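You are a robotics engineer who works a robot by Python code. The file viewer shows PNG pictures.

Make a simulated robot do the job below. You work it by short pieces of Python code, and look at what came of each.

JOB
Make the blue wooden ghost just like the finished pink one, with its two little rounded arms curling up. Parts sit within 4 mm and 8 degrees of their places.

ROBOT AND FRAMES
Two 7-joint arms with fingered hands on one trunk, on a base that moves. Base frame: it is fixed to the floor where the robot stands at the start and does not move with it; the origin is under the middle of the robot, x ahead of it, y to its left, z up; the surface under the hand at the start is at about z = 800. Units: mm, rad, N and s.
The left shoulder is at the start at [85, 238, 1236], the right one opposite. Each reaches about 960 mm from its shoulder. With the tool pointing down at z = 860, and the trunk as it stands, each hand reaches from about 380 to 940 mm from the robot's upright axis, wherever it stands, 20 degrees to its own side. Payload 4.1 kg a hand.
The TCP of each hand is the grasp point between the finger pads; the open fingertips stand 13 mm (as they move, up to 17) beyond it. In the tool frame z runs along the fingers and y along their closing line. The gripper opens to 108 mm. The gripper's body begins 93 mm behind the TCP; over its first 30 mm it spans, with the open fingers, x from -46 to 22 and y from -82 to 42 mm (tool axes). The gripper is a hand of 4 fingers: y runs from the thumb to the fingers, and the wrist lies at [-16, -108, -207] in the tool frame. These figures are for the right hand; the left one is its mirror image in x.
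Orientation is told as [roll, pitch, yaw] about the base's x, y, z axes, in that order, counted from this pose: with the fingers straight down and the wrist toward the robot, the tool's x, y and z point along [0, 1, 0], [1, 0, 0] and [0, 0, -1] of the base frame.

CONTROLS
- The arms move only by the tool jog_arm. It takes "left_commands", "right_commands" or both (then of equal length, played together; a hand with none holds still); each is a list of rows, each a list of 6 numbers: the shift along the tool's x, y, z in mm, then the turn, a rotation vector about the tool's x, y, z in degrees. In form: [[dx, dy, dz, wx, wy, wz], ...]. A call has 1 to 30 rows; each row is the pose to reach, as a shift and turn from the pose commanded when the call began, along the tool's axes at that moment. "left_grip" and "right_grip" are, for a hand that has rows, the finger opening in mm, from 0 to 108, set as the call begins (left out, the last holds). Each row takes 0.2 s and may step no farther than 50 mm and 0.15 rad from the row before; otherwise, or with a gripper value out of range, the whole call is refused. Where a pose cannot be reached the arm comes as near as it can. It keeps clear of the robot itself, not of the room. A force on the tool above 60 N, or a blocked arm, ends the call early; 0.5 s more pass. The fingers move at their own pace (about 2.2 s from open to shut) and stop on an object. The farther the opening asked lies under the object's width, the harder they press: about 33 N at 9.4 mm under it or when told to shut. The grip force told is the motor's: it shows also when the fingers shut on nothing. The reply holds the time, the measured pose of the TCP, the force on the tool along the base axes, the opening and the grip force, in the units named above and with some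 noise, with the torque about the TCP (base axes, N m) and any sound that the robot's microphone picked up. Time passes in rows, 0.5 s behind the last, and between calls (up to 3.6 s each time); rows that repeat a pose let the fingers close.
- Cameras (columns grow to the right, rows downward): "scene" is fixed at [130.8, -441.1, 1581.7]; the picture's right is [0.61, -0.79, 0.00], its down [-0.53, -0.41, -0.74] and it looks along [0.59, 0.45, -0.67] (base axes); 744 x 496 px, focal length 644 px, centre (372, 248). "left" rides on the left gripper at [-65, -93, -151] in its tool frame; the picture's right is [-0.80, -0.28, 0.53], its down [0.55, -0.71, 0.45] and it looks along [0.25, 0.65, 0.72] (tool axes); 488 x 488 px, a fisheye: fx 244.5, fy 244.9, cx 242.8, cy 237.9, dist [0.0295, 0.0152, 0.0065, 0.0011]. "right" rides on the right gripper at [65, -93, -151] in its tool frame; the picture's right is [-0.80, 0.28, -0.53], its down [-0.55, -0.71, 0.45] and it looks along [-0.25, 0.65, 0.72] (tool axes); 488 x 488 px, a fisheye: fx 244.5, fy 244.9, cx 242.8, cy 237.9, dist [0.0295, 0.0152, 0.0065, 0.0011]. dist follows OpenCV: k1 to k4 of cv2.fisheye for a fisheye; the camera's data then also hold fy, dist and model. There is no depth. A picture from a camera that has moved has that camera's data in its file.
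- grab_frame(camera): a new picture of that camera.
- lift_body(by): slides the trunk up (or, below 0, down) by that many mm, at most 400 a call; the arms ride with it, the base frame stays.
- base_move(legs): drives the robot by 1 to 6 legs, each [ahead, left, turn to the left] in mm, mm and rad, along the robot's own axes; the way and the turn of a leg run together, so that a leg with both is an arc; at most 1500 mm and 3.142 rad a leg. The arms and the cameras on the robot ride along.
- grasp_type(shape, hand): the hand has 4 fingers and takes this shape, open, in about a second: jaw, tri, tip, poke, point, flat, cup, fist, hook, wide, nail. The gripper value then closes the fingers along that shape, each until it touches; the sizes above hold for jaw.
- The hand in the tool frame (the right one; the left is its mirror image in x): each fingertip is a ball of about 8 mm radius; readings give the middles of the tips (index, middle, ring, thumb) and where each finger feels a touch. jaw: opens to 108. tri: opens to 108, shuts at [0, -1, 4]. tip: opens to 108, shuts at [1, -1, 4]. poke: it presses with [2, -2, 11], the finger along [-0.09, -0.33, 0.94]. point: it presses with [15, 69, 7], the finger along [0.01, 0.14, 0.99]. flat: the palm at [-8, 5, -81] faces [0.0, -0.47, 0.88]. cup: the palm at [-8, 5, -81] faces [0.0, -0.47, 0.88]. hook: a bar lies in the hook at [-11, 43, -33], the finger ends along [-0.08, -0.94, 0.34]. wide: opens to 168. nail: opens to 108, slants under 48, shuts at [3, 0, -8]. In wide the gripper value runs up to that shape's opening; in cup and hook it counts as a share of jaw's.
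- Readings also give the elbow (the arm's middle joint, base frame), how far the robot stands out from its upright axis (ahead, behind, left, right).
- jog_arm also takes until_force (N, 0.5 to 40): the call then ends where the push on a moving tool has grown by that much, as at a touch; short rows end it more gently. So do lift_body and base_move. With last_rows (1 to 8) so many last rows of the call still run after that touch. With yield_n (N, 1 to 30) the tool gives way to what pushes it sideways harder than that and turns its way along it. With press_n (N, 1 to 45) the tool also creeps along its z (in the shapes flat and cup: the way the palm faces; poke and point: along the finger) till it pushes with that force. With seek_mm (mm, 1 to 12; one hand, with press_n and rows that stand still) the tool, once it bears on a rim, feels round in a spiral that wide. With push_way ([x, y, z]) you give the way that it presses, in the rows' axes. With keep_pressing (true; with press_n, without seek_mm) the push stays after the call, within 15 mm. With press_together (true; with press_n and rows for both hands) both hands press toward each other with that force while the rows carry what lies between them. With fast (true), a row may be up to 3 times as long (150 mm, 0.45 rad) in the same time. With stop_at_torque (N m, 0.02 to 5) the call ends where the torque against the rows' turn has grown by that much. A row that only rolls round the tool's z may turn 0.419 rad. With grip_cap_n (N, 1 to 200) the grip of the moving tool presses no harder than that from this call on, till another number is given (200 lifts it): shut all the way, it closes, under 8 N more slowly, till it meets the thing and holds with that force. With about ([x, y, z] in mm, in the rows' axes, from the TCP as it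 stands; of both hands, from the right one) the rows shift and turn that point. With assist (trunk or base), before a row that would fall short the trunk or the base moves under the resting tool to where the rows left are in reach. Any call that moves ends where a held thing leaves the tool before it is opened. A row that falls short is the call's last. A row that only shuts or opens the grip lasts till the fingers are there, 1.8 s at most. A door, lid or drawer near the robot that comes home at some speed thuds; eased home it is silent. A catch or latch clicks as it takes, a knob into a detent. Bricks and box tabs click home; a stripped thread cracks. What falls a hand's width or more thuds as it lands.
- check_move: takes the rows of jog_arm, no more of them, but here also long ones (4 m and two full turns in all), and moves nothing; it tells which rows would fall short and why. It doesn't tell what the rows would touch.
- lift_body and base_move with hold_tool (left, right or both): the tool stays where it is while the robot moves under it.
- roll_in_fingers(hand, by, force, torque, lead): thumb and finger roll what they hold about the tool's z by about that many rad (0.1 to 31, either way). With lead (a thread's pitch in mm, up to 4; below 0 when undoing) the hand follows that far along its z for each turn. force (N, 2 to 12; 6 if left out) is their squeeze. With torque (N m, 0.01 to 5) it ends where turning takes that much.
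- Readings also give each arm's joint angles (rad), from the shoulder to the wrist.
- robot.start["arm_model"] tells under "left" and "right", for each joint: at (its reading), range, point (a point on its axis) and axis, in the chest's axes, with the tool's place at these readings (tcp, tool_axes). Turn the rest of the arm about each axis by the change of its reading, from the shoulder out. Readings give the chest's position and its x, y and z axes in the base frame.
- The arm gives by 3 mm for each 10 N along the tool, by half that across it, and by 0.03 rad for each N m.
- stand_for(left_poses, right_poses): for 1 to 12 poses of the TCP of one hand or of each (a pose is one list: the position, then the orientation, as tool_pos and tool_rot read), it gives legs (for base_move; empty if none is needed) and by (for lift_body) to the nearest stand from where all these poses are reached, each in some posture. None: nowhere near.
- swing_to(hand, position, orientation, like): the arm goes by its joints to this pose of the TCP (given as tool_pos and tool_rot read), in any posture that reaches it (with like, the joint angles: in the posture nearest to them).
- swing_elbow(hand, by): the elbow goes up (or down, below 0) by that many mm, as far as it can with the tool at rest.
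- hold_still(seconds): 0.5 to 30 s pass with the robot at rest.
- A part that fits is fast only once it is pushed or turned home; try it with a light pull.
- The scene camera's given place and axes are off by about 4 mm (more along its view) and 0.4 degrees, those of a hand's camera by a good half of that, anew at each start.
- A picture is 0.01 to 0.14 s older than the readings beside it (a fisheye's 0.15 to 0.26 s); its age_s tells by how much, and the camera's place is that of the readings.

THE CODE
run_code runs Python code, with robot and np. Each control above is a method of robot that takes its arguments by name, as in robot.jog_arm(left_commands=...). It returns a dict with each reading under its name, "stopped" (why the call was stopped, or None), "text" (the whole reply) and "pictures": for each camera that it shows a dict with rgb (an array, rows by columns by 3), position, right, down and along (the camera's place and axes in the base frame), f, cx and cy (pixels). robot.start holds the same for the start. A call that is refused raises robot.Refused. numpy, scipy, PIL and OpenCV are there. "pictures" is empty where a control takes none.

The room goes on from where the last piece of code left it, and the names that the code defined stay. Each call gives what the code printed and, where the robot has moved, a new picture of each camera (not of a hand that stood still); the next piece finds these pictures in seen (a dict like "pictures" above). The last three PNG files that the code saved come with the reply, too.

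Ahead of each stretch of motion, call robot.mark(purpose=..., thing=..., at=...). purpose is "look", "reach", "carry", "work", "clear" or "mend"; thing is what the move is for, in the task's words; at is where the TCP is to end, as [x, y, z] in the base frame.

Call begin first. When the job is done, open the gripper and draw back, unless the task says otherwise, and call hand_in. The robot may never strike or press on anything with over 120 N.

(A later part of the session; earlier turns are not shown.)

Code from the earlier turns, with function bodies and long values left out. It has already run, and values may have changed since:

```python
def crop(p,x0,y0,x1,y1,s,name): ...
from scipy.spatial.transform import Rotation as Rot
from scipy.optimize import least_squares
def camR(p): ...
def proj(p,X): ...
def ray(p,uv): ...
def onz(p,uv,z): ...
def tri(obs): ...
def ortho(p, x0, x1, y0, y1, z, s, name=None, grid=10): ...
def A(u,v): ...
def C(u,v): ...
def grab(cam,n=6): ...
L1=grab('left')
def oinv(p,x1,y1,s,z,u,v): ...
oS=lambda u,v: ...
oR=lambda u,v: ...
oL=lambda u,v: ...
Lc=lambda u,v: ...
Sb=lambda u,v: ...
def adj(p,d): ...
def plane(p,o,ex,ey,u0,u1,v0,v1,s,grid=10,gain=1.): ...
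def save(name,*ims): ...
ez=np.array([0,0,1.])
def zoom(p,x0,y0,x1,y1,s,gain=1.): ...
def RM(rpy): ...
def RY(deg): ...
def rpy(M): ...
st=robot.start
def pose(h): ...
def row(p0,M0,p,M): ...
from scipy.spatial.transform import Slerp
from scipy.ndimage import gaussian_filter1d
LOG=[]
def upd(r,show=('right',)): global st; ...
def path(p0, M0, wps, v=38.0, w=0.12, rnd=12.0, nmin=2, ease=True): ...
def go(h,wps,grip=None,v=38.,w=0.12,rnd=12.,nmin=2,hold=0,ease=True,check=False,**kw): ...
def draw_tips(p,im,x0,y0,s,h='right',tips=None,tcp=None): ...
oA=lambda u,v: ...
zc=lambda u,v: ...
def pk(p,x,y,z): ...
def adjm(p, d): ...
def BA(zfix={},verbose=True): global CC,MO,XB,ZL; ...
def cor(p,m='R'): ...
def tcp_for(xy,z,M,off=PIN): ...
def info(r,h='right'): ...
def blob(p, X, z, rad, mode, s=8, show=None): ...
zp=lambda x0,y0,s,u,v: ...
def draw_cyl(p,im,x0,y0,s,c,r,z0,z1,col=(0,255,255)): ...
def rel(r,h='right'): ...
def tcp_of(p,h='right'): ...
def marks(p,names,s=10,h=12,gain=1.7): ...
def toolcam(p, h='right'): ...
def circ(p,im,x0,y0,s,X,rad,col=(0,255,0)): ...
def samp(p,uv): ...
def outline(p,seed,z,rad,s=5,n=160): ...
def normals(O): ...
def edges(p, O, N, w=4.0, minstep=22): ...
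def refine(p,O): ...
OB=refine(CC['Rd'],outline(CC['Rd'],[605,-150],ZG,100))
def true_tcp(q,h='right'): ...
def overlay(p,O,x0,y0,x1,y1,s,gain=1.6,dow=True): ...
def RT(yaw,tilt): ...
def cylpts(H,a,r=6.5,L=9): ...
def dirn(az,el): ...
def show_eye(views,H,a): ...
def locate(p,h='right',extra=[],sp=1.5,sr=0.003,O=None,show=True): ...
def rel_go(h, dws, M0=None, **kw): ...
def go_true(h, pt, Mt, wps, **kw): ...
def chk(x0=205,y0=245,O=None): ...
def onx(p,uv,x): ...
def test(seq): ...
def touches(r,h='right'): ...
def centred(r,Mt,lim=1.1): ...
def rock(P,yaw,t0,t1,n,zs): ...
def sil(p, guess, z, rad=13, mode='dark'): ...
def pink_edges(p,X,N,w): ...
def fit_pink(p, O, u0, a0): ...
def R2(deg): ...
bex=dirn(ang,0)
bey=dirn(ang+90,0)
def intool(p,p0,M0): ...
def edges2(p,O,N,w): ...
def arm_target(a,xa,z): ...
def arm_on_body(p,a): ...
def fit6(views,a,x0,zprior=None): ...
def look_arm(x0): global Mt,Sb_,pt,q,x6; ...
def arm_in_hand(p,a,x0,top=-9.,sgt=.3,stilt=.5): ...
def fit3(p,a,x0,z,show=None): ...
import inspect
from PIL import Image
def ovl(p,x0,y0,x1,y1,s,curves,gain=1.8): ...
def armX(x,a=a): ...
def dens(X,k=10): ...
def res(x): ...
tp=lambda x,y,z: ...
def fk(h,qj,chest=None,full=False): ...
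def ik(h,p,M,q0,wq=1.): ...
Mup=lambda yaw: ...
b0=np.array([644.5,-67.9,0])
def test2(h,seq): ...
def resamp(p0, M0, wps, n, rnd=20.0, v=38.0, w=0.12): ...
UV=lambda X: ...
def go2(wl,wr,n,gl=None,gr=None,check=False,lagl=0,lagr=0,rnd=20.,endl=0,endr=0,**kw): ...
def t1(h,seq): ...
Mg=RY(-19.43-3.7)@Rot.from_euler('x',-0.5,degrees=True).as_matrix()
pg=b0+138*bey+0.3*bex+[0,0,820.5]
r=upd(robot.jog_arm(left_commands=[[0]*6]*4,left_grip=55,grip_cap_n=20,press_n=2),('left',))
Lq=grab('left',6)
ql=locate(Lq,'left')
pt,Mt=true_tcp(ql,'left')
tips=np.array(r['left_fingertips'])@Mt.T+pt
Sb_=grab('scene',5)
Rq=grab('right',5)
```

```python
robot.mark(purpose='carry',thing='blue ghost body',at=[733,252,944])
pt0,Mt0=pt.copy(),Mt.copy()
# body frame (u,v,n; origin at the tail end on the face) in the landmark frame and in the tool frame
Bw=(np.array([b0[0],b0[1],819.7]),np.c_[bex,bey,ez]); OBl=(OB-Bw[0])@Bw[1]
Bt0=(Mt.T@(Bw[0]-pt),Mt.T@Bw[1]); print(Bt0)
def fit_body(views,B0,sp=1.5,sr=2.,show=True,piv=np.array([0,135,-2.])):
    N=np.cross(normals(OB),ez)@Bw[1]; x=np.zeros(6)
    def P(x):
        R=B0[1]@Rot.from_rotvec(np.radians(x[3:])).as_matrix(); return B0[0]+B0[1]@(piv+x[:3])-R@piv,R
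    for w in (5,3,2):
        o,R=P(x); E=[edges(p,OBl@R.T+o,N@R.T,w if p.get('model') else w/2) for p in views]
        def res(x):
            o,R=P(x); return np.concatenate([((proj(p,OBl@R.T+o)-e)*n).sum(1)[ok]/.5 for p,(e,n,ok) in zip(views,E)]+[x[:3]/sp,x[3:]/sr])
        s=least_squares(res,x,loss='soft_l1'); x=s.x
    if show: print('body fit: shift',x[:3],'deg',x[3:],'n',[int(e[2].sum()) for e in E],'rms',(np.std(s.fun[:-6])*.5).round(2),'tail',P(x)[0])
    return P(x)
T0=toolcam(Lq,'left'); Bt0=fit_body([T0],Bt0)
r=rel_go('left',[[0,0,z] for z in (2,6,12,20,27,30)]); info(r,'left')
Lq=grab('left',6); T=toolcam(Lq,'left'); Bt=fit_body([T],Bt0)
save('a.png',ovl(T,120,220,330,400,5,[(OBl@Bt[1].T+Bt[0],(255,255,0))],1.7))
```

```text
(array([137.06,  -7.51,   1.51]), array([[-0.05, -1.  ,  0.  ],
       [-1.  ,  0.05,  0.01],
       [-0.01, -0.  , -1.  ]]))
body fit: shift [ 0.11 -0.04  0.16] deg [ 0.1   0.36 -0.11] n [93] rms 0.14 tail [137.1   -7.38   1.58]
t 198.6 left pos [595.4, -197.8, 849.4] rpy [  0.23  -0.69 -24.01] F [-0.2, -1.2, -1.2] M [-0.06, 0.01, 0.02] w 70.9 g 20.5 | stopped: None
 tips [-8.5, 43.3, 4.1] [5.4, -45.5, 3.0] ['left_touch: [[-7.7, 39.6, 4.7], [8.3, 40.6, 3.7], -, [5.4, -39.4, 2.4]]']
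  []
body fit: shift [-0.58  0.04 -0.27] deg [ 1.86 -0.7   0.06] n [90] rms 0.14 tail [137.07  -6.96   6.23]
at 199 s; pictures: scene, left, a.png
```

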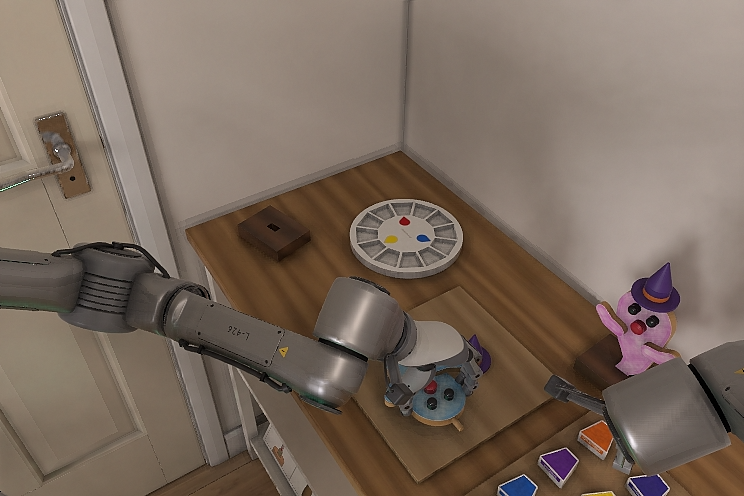

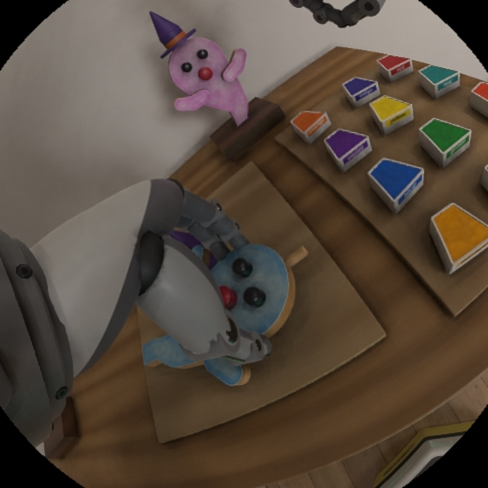

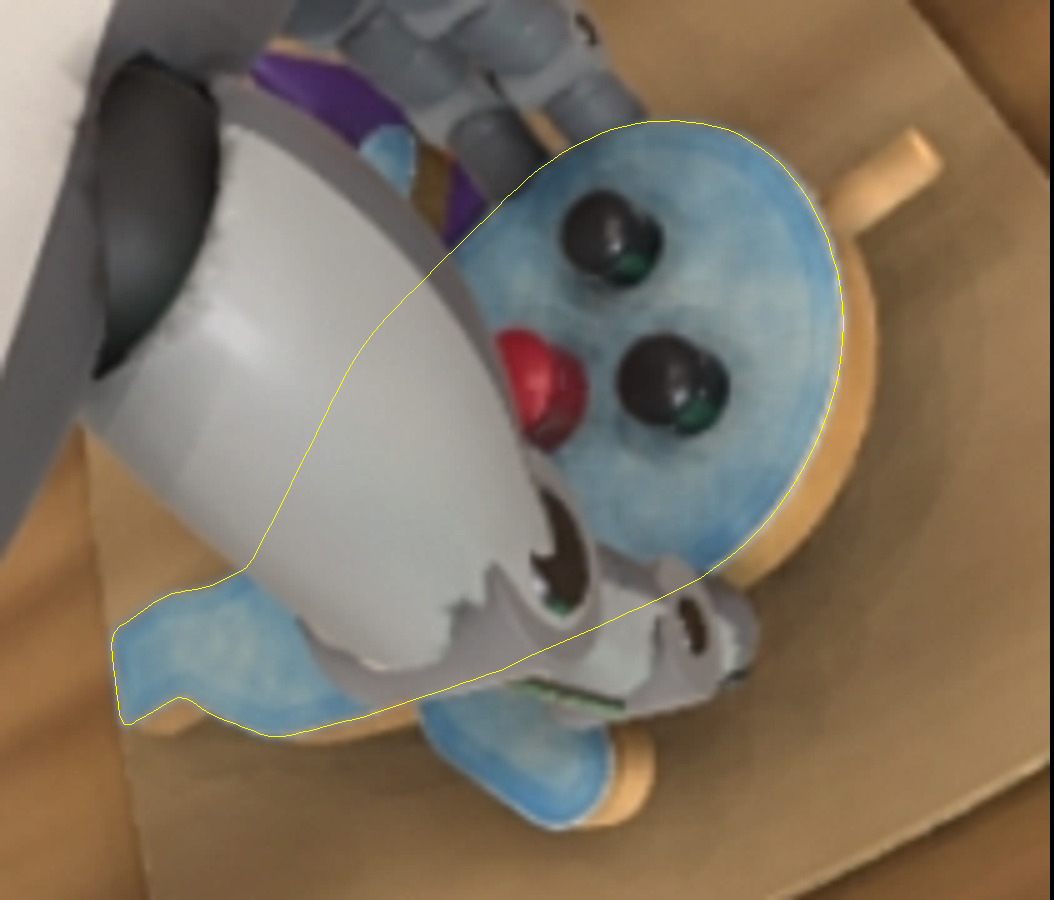

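```python
Sx=cor(grab('scene',6),'S')
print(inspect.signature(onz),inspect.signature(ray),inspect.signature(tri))
Lc=cor(L1,'L')
save('a.png',zoom(Sx,150,100,450,300,5,1.3))
Image.fromarray(L1['rgb']).resize((1220,1220),Image.BICUBIC).save('l.png')
print(L1['position'])
```

```text
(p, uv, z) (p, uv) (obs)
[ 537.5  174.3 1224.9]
at 199 s; pictures: a.png, l.png
```

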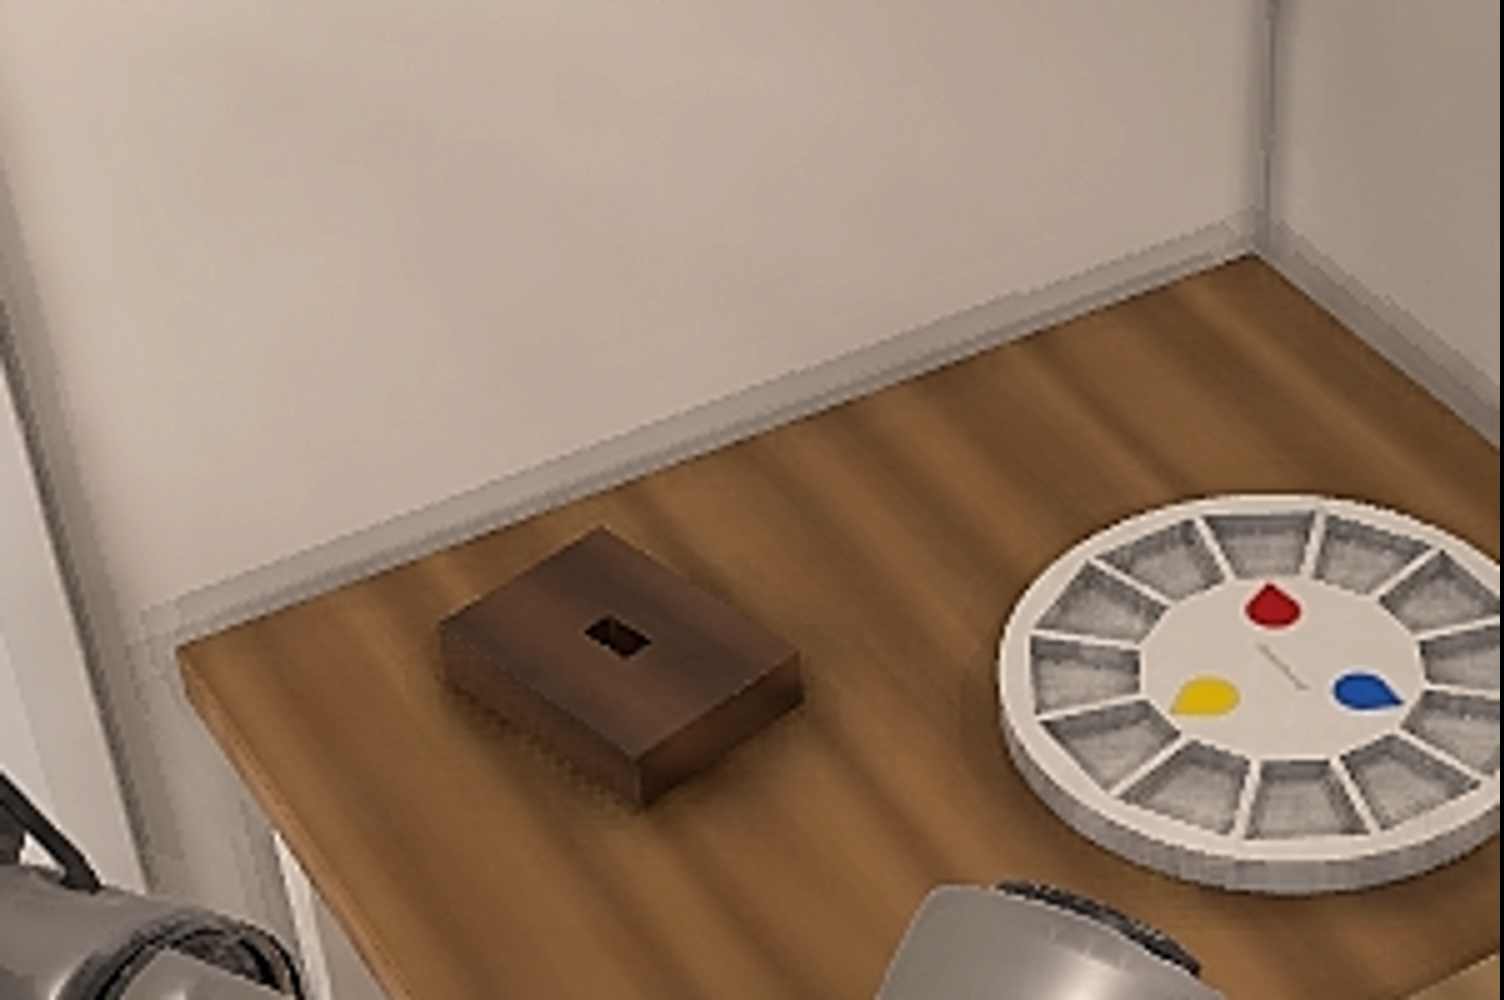

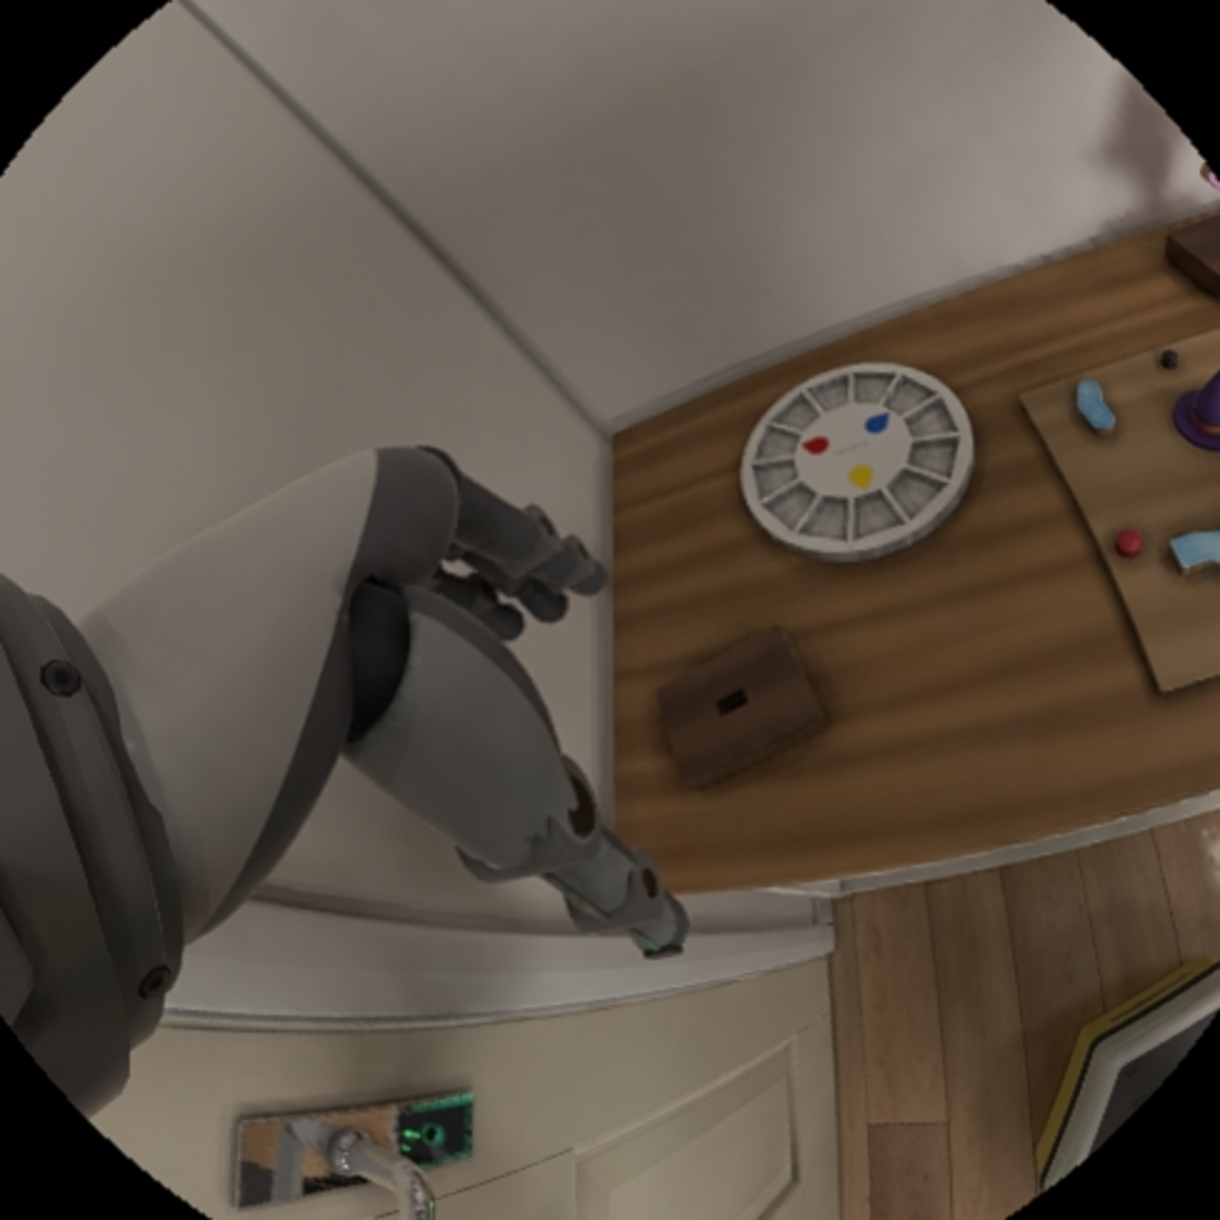

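```python
zs=lambda u,v:zp(150,100,5,u,v); zl=lambda u,v:zp(0,0,2.5,u,v)
print('table corners',onz(Sx,zs(177,650),801),onz(Sx,zs(1255,253),801),onz(Lc,zl(613,435),801))
def vline(obs):
    A=[];bb=[]
    for p,uv in obs:
        d=np.array(ray(p,uv)); d=d[-1] if d.ndim>1 else d; n=np.array([-d[1],d[0]]); n/=np.linalg.norm(n); A.append(n); bb.append(n@p['position'][:2])
    x=np.linalg.lstsq(np.array(A),np.array(bb),rcond=None)[0]; return x,np.array(A)@x-bb
print('wall corner',vline([(Sx,zs(1270,20)),(Sx,zs(1265,180)),(Lc,zl(200,15)),(Lc,zl(400,220)),(Lc,zl(560,385))]))
print('door frame edge',vline([(Sx,zs(5,400)),(Sx,zs(135,870)),(Lc,zl(300,905)),(Lc,zl(560,935)),(Lc,zl(760,930))]))
for uv in [(828,900),(835,945)]: print('floor',onz(Lc,zl(*uv),0))
print('stand',[onz(Sx,zs(*uv),828.5) for uv in [(601,527),(800,655),(638,757),(440,625)]])
print('slot',[onz(Sx,zs(*uv),828.5) for uv in [(610,615),(652,641),(625,659),(585,632)]])
print('stand L',[onz(Lc,zl(*uv),828.5) for uv in [(657,690),(778,627),(822,720),(693,785)]])
print('slot L',[onz(Lc,zl(*uv),828.5) for uv in [(717,701),(742,688),(748,702),(722,716)]])
```

```text
table corners [654.79 403.32 801.  ] [1122.08  237.7   801.  ] [1123.75  240.73  801.  ]
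wall corner (array([1152.44,  254.72]), array([-0.17,  0.22,  0.24, -2.64,  2.36]))
door frame edge (array([638.82, 447.23]), array([ 0.26, -0.33,  0.76, -1.47,  0.78]))
floor [678.43 414.36   0.  ]
floor [593.41 438.13   0.  ]
stand [array([782.42, 302.06, 828.5 ]), array([771.73, 191.81, 828.5 ]), array([695.77, 200.14, 828.5 ]), array([704.36, 308.09, 828.5 ])]
slot [array([746.4 , 262.56, 828.5 ]), array([744.9 , 239.96, 828.5 ]), array([731.55, 240.72, 828.5 ]), array([733.76, 262.99, 828.5 ])]
stand L [array([782.78, 302.59, 828.5 ]), array([772.18, 196.22, 828.5 ]), array([691.06, 202.29, 828.5 ]), array([697.86, 304.85, 828.5 ])]
slot L [array([746.69, 262.74, 828.5 ]), array([744.97, 241.6 , 828.5 ]), array([732.63, 242.32, 828.5 ]), array([733.9 , 264.16, 828.5 ])]
at 199 s; pictures: none, as the robot has not moved
```

```python
SY=-5.0; slot=np.array([739.3,252.0,828.5])
def bodyR(yaw): 
    n=np.array([-np.cos(np.radians(yaw)),-np.sin(np.radians(yaw)),0]); return np.c_[np.cross(ez,n),ez,n]
def tool_for_body(Bt,tailc,yaw):
    R=bodyR(yaw); o=np.asarray(tailc)+6*R[:,2]; M=R@Bt[1].T; return o-M@Bt[0],M
ph,Mh=tool_for_body(Bt,slot+[0,0,25],SY); print(ph,Mh.round(3))
p0,M0=pose('left'); slp=Slerp([0,1],Rot.from_matrix([M0,Mh]))
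wl=[(p0+[8,25,45],slp(.06).as_matrix()),(np.array([660,-20,975.]),slp(.45).as_matrix()),(np.array([715,170,1008.]),slp(.88).as_matrix()),(ph+[0,-5,10],Mh),(ph,Mh)]
for p,M in resamp(p0,M0,wl,24): print(p.round(0),(p+M@(Bt[0]+Bt[1]@[0,0,-12])).round(0),(p+M@[16,-108,-207]).round(0))
hh=np.array([708.6,-186.3,903.]); YH=5
wr=[(np.array([650,-330,925.]),RY(0)),(hh,RY(YH))]
go2(wl,wr,24,check=True,lagr=10)
```

```text
[731.93 252.34 990.88] [[-0.03  0.07  1.  ]
 [ 0.06  1.   -0.07]
 [-1.    0.05 -0.04]]
[ 597. -193.  858.] [644. -65. 839.] [ 499. -132. 1062.]
[ 601. -182.  877.] [644. -53. 854.] [ 495. -117. 1076.]
[ 606. -165.  897.] [643. -35. 867.] [ 490.  -95. 1087.]
[ 613. -146.  908.] [642. -17. 871.] [ 483.  -72. 1088.]
[ 620. -128.  918.] [642.   0. 873.] [ 478.  -51. 1087.]
[ 627. -110.  928.] [642.  17. 875.] [ 472.  -31. 1085.]
[634. -92. 937.] [643.  32. 876.] [ 467.  -13. 1082.]
[640. -73. 947.] [645.  46. 878.] [ 463.    3. 1079.]
[647. -55. 957.] [647.  60. 879.] [ 459.   18. 1076.]
[654. -37. 966.] [650.  72. 881.] [ 456.   31. 1072.]
[660. -18. 974.] [653.  85. 882.] [ 454.   43. 1067.]
[667.   3. 979.] [657.  98. 879.] [ 453.   55. 1059.]
[673.  23. 983.] [661. 111. 876.] [ 453.   67. 1050.]
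[679.  44. 986.] [666. 123. 874.] [ 453.   77. 1041.]
[685.  65. 990.] [672. 135. 871.] [ 455.   85. 1033.]
[690.  85. 993.] [679. 146. 870.] [ 459.   93. 1026.]
[696. 106. 997.] [686. 158. 869.] [ 464.  100. 1019.]
[ 702.  127. 1000.] [695. 169. 869.] [ 470.  106. 1014.]
[ 708.  147. 1004.] [704. 180. 870.] [ 477.  112. 1009.]
[ 715.  170. 1006.] [714. 193. 870.] [ 486.  119. 1005.]
[ 721.  197. 1005.] [725. 211. 868.] [497. 131. 998.]
[ 727.  227. 1002.] [737. 232. 864.] [508. 145. 990.]
[731. 245. 995.] [744. 244. 858.] [516. 153. 981.]
[732. 252. 991.] [745. 251. 854.] [517. 161. 977.]
left max step 30.3 0.105
right max step 22.4 0.016
every row is in reach
left fingertips at the last pose, as now bent (base frame): [[742.0, 296.0, 1000.0], [742.0, 298.0, 982.0], [662.0, 255.0, 965.0], [734.0, 209.0, 982.0]]
right fingertips at the last pose, as now bent (base frame): [[713.0, -183.0, 910.0], [706.0, -196.0, 967.0], [707.0, -215.0, 974.0], [702.0, -185.0, 912.0]]
at 199 s; pictures: scene
```

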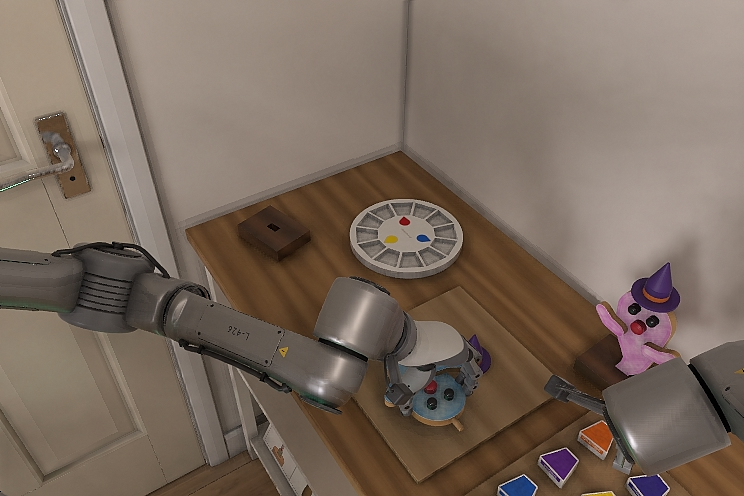

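```python
qj=np.array(st['left_joint angles'])
for i,(p,M) in enumerate(resamp(p0,M0,wl,24)):
    qj,e=ik('left',p,M,qj,3.)
    if i%2: print(i,qj.round(2),fk('left',qj,full=True)[2][3].round(0),round(e,1))
print('handle',tri([(S1c,np.array([62.,152])),(Lc,zl(345,1150))]) if 'S1c' in globals() else tri([(Sx,np.array([62.,152])),(Lc,zl(345,1150))]))
print('keyhole',tri([(Sx,np.array([72.,178])),(Lc,zl(433,1133))]))
print('lever',tri([(Sx,np.array([66.,165])),(Lc,zl(405,1180))]))
print([ (r['t'],r['left_elbow']) for r in LOG[-8:]])
```

```text
1 [ 0.89  0.08 -1.13  1.58  0.24 -1.39  1.11] [383. 194. 999.] 0.0
3 [ 0.82  0.16 -1.07  1.72  0.1  -1.4   1.22] [371. 230. 982.] 0.0
5 [ 0.73  0.22 -1.02  1.81 -0.05 -1.36  1.34] [351. 259. 962.] 0.0
7 [ 0.64  0.25 -0.97  1.86 -0.21 -1.32  1.46] [327. 280. 943.] 0.0
9 [ 0.57  0.27 -0.9   1.88 -0.36 -1.26  1.59] [304. 294. 928.] 0.0
11 [ 0.49  0.28 -0.84  1.88 -0.51 -1.2   1.75] [279. 302. 913.] 0.0
13 [ 0.41  0.27 -0.76  1.85 -0.67 -1.13  1.93] [255. 306. 900.] 0.0
15 [ 0.36  0.26 -0.68  1.8  -0.82 -1.09  2.13] [238. 304. 891.] 0.0
17 [ 0.34  0.23 -0.61  1.74 -0.94 -1.07  2.34] [229. 299. 886.] 0.0
19 [ 0.33  0.21 -0.53  1.68 -1.05 -1.08  2.56] [228. 293. 885.] 0.0
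21 [ 0.33  0.21 -0.45  1.59 -1.12 -1.09  2.79] [230. 295. 886.] 0.0
23 [ 0.33  0.22 -0.42  1.54 -1.14 -1.08  2.89] [229. 300. 886.] 0.0
handle (array([ 518.72,  476.99, 1018.29]), [array([-1.2, -1.6]), array([ 2.3, -0.5])])
keyhole (array([518.51, 473.21, 966.31]), [array([0.2, 0.2]), array([-0.2,  0.1])])
lever (array([ 502.  ,  439.71, 1016.16]), [array([-0.6, -0.6]), array([ 0.9, -0.4])])
[(184.2, [361.1, 389.4, 1014.4]), (189.4, [395.4, 174.1, 1017.1]), (190.3, [395.4, 174.1, 1017.1]), (191.8, [385.6, 178.8, 1004.6]), (193.3, [376.0, 180.6, 995.1]), (194.8, [379.9, 176.5, 993.0]), (196.9, [374.5, 179.6, 995.3]), (198.6, [384.1, 180.4, 1001.5])]
at 199 s; pictures: none, as the robot has not moved
```

```python
robot.mark(purpose='carry',thing='blue ghost body to the slot of its stand',at=list(ph-[0,0,45]))
r=go2(wl,wr,24,lagr=10); info(r,'left'); print(r['left_joint angles'],r['left_elbow'],r['right_joint angles'],r['right_elbow'])
Lq=grab('left',8); T=toolcam(Lq,'left'); Bt=fit_body([T],Bt)
Sx=cor(grab('scene',6),'S'); Rq=grab('right',5)
save('a.png',ovl(T,60,220,330,440,5,[(OBl@Bt[1].T+Bt[0],(255,255,0))],1.7))
save('b.png',zoom(Sx,190,90,350,280,6,1.4))
```

```text
left max step 30.3 0.105
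right max step 22.4 0.016
t 204.7 left pos [736.6, 255.6, 989.0] rpy [-87.72  -2.86  85.66] F [0.2, -0.3, -1.2] M [0.02, 0.0, 0.02] w 70.8 g 20.0 | stopped: None
t 204.7 right pos [709.6, -187.0, 902.9] rpy [0.11 0.23 4.64] F [-0.4, -0.4, 1.0] M [0.01, -0.02, -0.02] w 0.0 g 7.9 | stopped: None
 tips [-9.5, 43.2, 3.9] [5.4, -45.5, 3.0] ['left_touch: [[-7.4, 38.6, 4.7], [9.1, 39.1, 4.3], -, [4.8, -39.9, 2.8]]']
  []
[0.328, 0.206, -0.394, 1.545, -1.152, -1.063, 2.878] [229.6, 295.2, 883.1] [1.646, 0.881, -1.976, 1.492, -1.995, 0.602, -1.902] [427.9, -403.8, 1324.0]
body fit: shift [0.56 0.12 0.49] deg [-0.2   0.49 -0.32] n [75] rms 0.14 tail [136.98  -6.76   5.27]
at 205 s; pictures: scene, right, left, a.png, b.png
```

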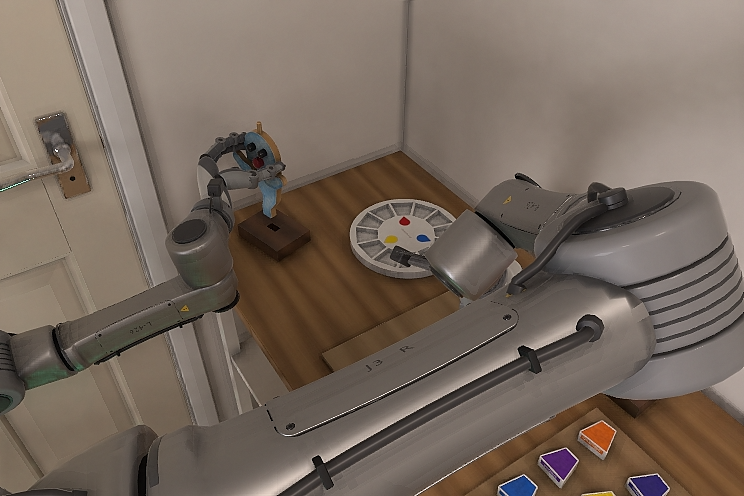

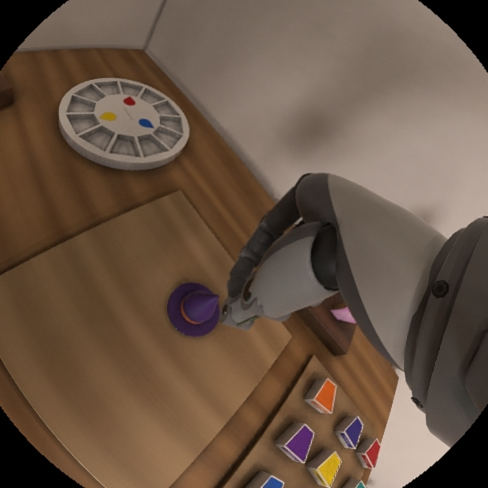

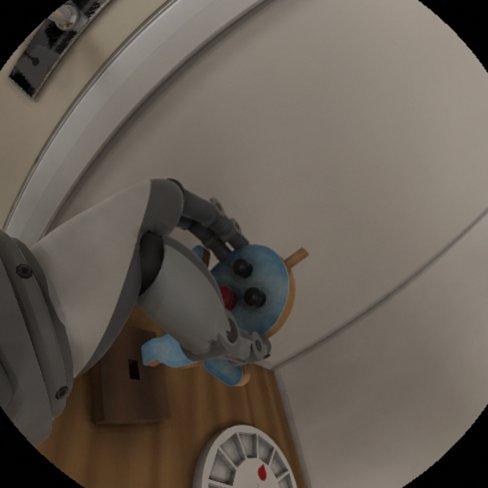

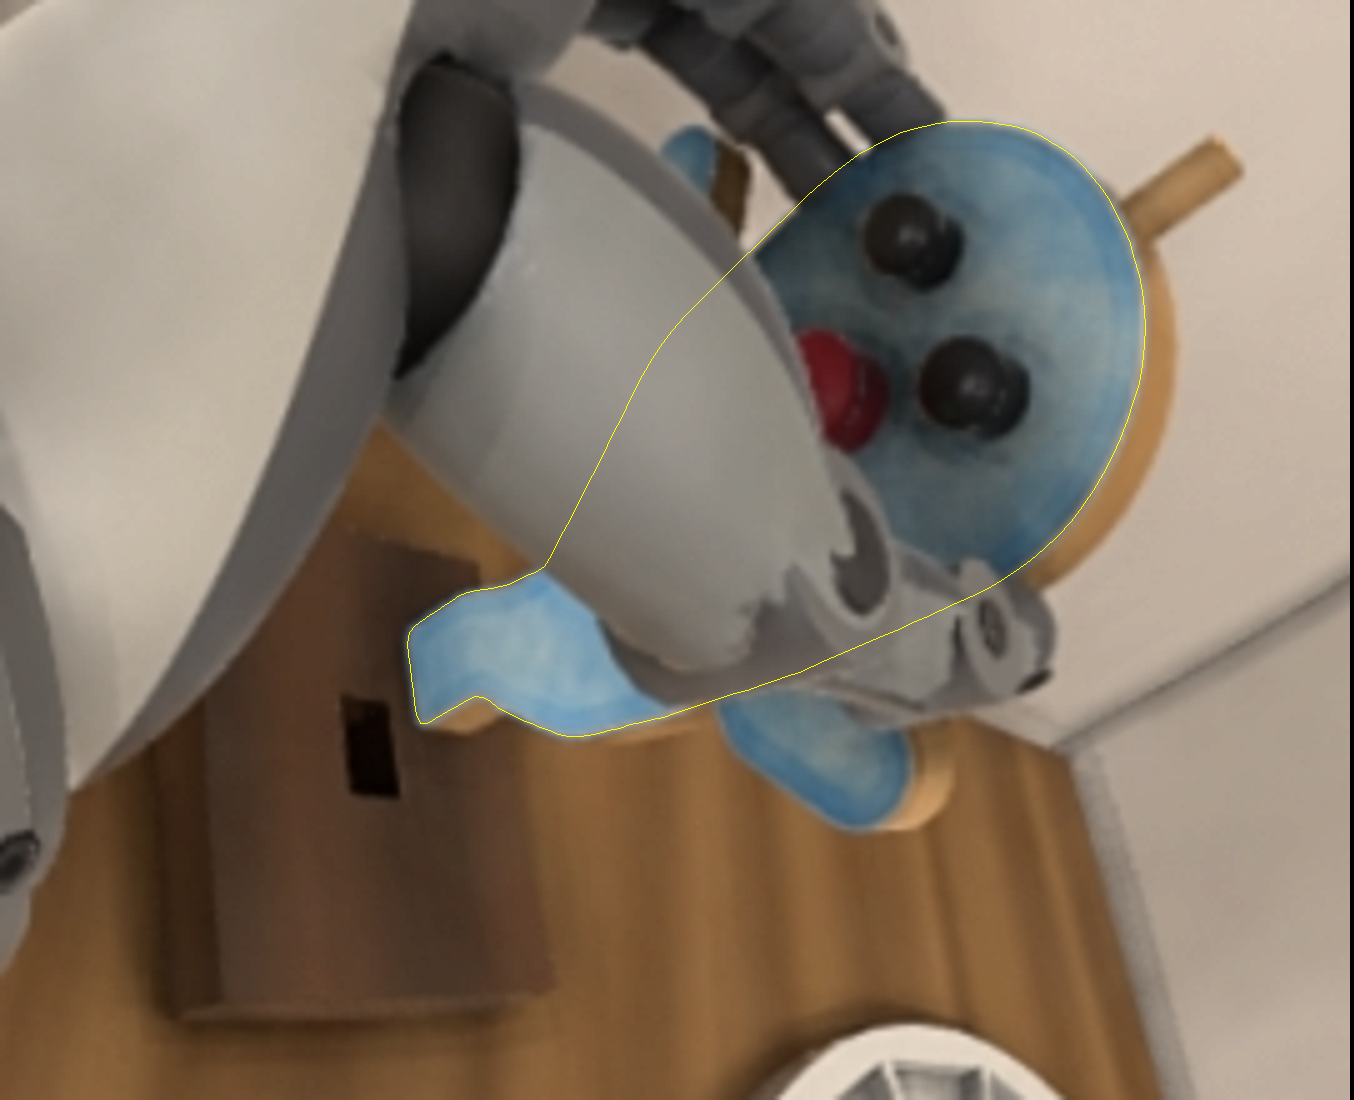

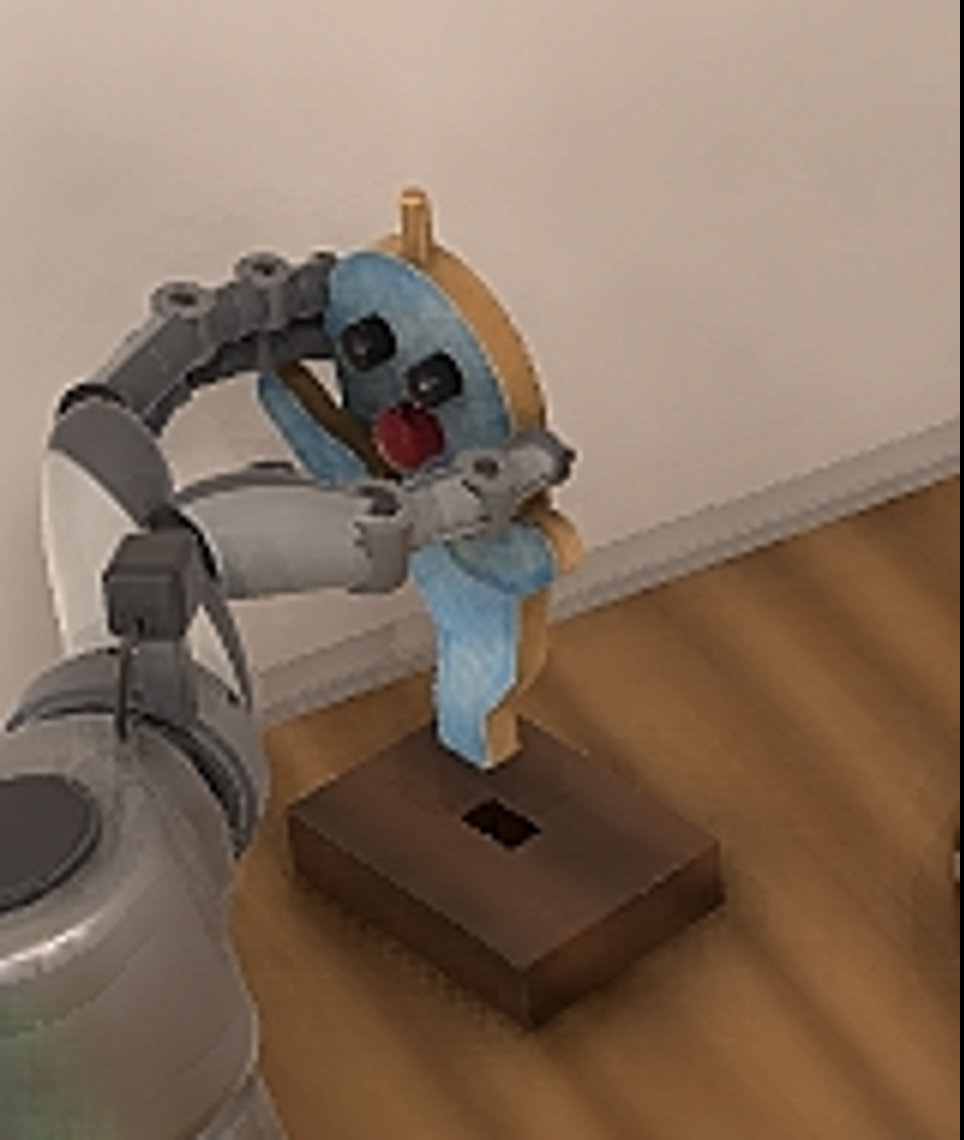

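```python
def rect(l,w,n1,n2,m=.18):
    # points and outward normals on a rectangle (w along x, l along y), corners left out
    t1=np.linspace(-.5+m,.5-m,n1); t2=np.linspace(-.5+m,.5-m,n2); P=[];N=[]
    for s in(1,-1):
        P+=[[s*w/2,t*l,0] for t in t1]; N+=[[s,0,0]]*n1
        P+=[[t*w,s*l/2,0] for t in t2]; N+=[[0,s,0]]*n2
    return np.array(P,float),np.array(N,float)
NBl=np.cross(normals(OB),ez)@Bw[1]; print(OBl[:3],NBl[:3],(normals(OB)@Bw[1])[:3])
```

```text
[[-9.93  0.92  0.  ]
 [-7.93 -0.14  0.  ]
 [-5.42 -0.29  0.  ]] [[-0.79 -0.61  0.  ]
 [-0.26 -0.97  0.  ]
 [-0.03 -1.    0.  ]] [[ 0.61 -0.79  0.  ]
 [ 0.97 -0.26  0.  ]
 [ 1.   -0.03  0.  ]]
at 205 s; pictures: none, as the robot has not moved
```

```python
def edges_l(p,X,N,w,minstep=8):
    uv=proj(p,X); Tn=np.cross(ez,N); t=proj(p,X+Tn*.5)-uv; t/=np.linalg.norm(t,axis=1)[:,None]; n=proj(p,X+N*.5)-uv; n-=(n*t).sum(1)[:,None]*t; n/=np.linalg.norm(n,axis=1)[:,None]
    k=np.arange(-w-2,w+2.01,.25); f=samp(p,uv[:,None]+k[None,:,None]*n[:,None]).mean(-1)
    g=gaussian_filter1d(f,2.,axis=1,order=1); g[:,:8]=0; g[:,-8:]=0; j=np.clip(np.argmax(g,1),8,len(k)-9); i=np.arange(len(X))
    a_,b_,c_=g[i,j-1],g[i,j],g[i,j+1]; off=np.clip((a_-c_)/(2*(a_-2*b_+c_)-1e-9),-.5,.5)
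    return uv+(k[j]+off*.25)[:,None]*n,n,(f[i,j+7]-f[i,j-7]>minstep)&(j>8)&(j<len(k)-9)
def fit_all(Lq,Sx,Bt,xs0,d0=None,useslot=True,sides=(1,1,1,1)):
    q0=cor(Lq,'L'); piv=np.array([0,135,-2.]); x=np.zeros(22); x[12:18]=xs0[:6]; x[18:20]=xs0[6:8]
    if d0 is not None: x[:6]=d0
    def unpack(x):
        ql=adj(q0,x[:6]); pt,Mt=true_tcp(ql,'left')
        R=Bt[1]@Rot.from_rotvec(np.radians(x[9:12])).as_matrix(); o=Bt[0]+Bt[1]@(piv+x[6:9])-R@piv
        Xb=(OBl@R.T+o)@Mt.T+pt; Nb=NBl@R.T@Mt.T; Rs=R2(x[15])
        P,N=rect(x[16],x[17],7,4); P2,N2=rect(x[18],x[19],12,9,.06); far=(N2[:,0]>0)|(N2[:,1]>0)
        return ql,pt,Mt,(o,R),Xb,Nb,P@Rs.T+x[12:15],N@Rs.T,P2[far]@Rs.T+x[12:15],N2[far]@Rs.T
    for w in (7,4,2.5,2):
        ql,pt,Mt,B,Xb,Nb,Xs,Ns,Xo,No=unpack(x)
        E=[edges(ql,Xb,Nb,2),edges(Sx,Xb,Nb,w/2),edges_l(ql,Xs,Ns,min(w,4)),edges_l(Sx,Xs,Ns,1.5),edges_l(ql,Xo,No,w,6),edges_l(Sx,Xo,No,2,8)]
        if not useslot: E[2][2][:]=False; E[3][2][:]=False
        def res(x):
            ql,pt,Mt,B,Xb,Nb,Xs,Ns,Xo,No=unpack(x)
            r=[((proj(p,X)-e)*n).sum(1)[ok]/.3 for (p,X),(e,n,ok) in zip(((ql,Xb),(Sx,Xb),(ql,Xs),(Sx,Xs),(ql,Xo),(Sx,Xo)),E)]
            return np.concatenate(r+[x[:3]/4,x[3:6]/.005,x[6:9]/1.,x[9:12]/1.,[(x[14]-828.5)/.5,(x[16]-23)/1,(x[17]-13)/1,(x[18]-108)/3,(x[19]-78)/3],(x[12:14]-xs0[:2])/10,[(x[15]-xs0[3])/5],x[20:]])
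        s=least_squares(res,x,loss='soft_l1',x_scale=[1,1,1,.005,.005,.005]+[1]*16); x=s.x
    ql,pt,Mt,B,Xb,Nb,Xs,Ns,Xo,No=unpack(x); n_=sum(e[2].sum() for e in E)
    print('n',[int(e[2].sum()) for e in E],'rms',(np.std(s.fun[:n_])*.3).round(2),'cam',x[:3],np.degrees(x[3:6]),'body',x[6:12],'\nstand',x[12:20])
    Rw=Mt@B[1]; tail=pt+Mt@(B[0]+B[1]@[0,0,-6]); Rs=R2(x[15])
    print('tcp',pt,'tail',tail,'tail-slot (stand axes)',Rs.T@(tail-x[12:15]),'body tilt (base rotvec deg)',np.degrees(Rot.from_matrix(Rw@bodyR(x[15]).T).as_rotvec()))
    sl_=np.array([[-1,-1,0],[1,-1,0],[1,1,0],[-1,1,0]])*[x[17]/2,x[16]/2,0]@Rs.T+x[12:15]; so_=np.array([[-1,-1,0],[1,-1,0],[1,1,0],[-1,1,0]])*[x[19]/2,x[18]/2,0]@Rs.T+x[12:15]
    cv=[(Xb,(255,255,0)),(dens(sl_),(0,255,255)),(dens(so_),(0,255,0))]
    save('a.png',ovl(ql,70,310,200,440,7,cv,1.9),ovl(Sx,230,170,320,270,9,cv,1.5))
    return x,pt,Mt,B
xa,pt,Mt,Bt2=fit_all(Lq,Sx,Bt,np.array([739.3,252,828.5,-5,23,13,108,78]))
```

```text
n [75, 79, 22, 22, 13, 13] rms 0.27 cam [-1.88  2.71  2.85] [-0.04  0.03  0.  ] body [ 0.18  0.07  0.16  0.03 -0.31 -0.08] 
stand [738.89 251.95 828.3   -4.65  22.82  12.6  108.92  80.64]
tcp [734.49 258.46 991.5 ] tail [740.4  257.95 854.28] tail-slot (stand axes) [ 1.01  6.1  25.98] body tilt (base rotvec deg) [ 0.22  0.32 -0.29]
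at 205 s; pictures: a.png
```

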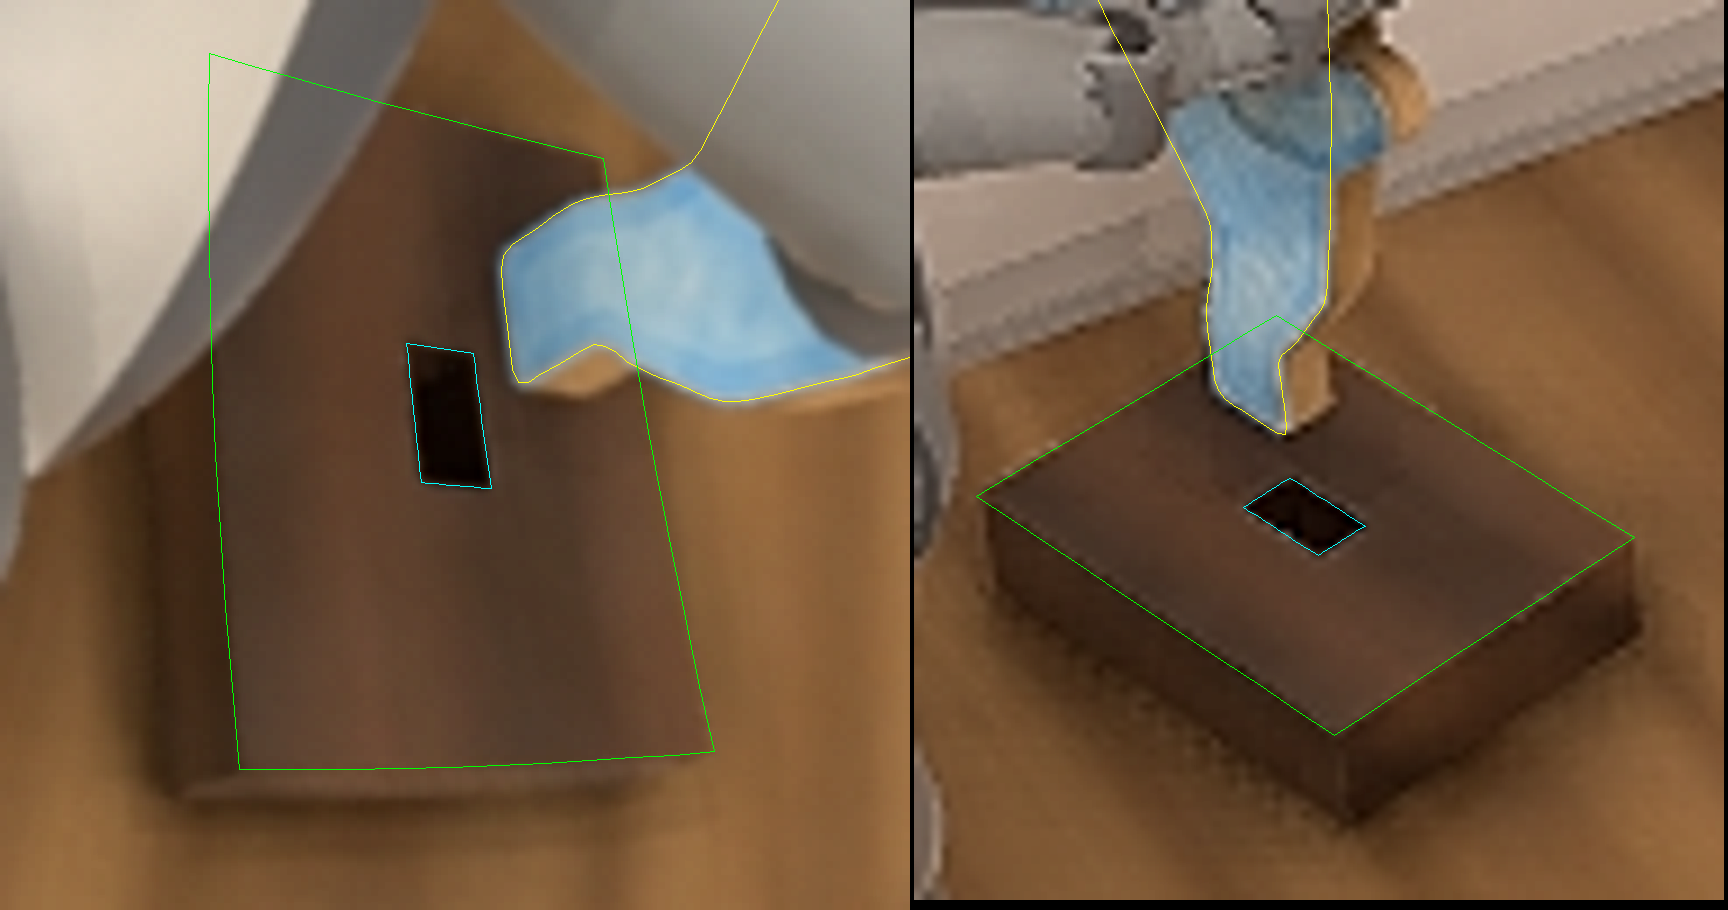

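```python
print(OBl[OBl[:,1]<24][:,:2].round(1).tolist())
slot=xa[12:15].copy(); SY=xa[15]; Bt=Bt2
robot.mark(purpose='carry',thing='blue ghost body into the slot of its stand',at=list(tool_for_body(Bt,slot-[0,0,20],SY)[0]))
r=go_true('left',pt,Mt,[tool_for_body(Bt,slot+[0,0,14],SY),tool_for_body(Bt,slot+[0,0,6],SY)],v=8,rnd=3); info(r,'left')
Lq=grab('left',8); Bt=fit_body([toolcam(Lq,'left')],Bt,1,1); Sx=cor(grab('scene',8),'S')
xa2,pt,Mt,Bt2=fit_all(Lq,Sx,Bt,xa[12:20],d0=xa[:6])
```

```text
[[-9.9, 0.9], [-7.9, -0.1], [-5.4, -0.3], [-2.7, -0.3], [-0.1, -0.3], [2.6, -0.3], [5.3, -0.4], [7.9, -0.3], [10.3, 0.7], [11.1, 3.2], [11.1, 5.8], [11.1, 8.5], [11.1, 11.1], [11.0, 13.8], [11.0, 16.5], [11.1, 19.2], [12.3, 21.7], [14.0, 23.8], [-10.2, 22.0], [-10.7, 19.3], [-10.8, 16.7], [-10.8, 14.0], [-10.7, 11.3], [-10.7, 8.7], [-10.7, 6.0], [-10.7, 3.4]]
t 206.2 left pos [732.7, 248.5, 969.8] rpy [-88.12  -2.41  85.6 ] F [-0.2, -0.1, -0.4] M [0.02, -0.02, -0.03] w 71.5 g 20.3 | stopped: None
 tips [-9.9, 43.1, 4.9] [5.4, -45.5, 3.0] ['left_touch: [[-9.2, 39.1, 3.8], [8.2, 40.0, 4.1], -, [4.9, -39.8, 3.9]]']
  []
body fit: shift [-0.17 -0.09 -0.12] deg [-0.15  0.31  0.12] n [72] rms 0.16 tail [137.    -6.86   4.93]
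n [73, 91, 12, 9, 9, 11] rms 0.24 cam [-2.63  1.4   2.25] [ 0.64 -0.21 -0.03] body [-0.09 -0.16 -0.43 -0.18 -0.29  0.02] 
stand [738.48 252.03 828.4   -4.62  23.25  12.69 108.23  80.19]
tcp [729.21 250.69 973.26] tail [736.3  250.83 835.84] tail-slot (stand axes) [-2.08 -1.37  7.44] body tilt (base rotvec deg) [ 0.4   0.07 -0.31]
at 206 s; pictures: scene, left, a.png
```

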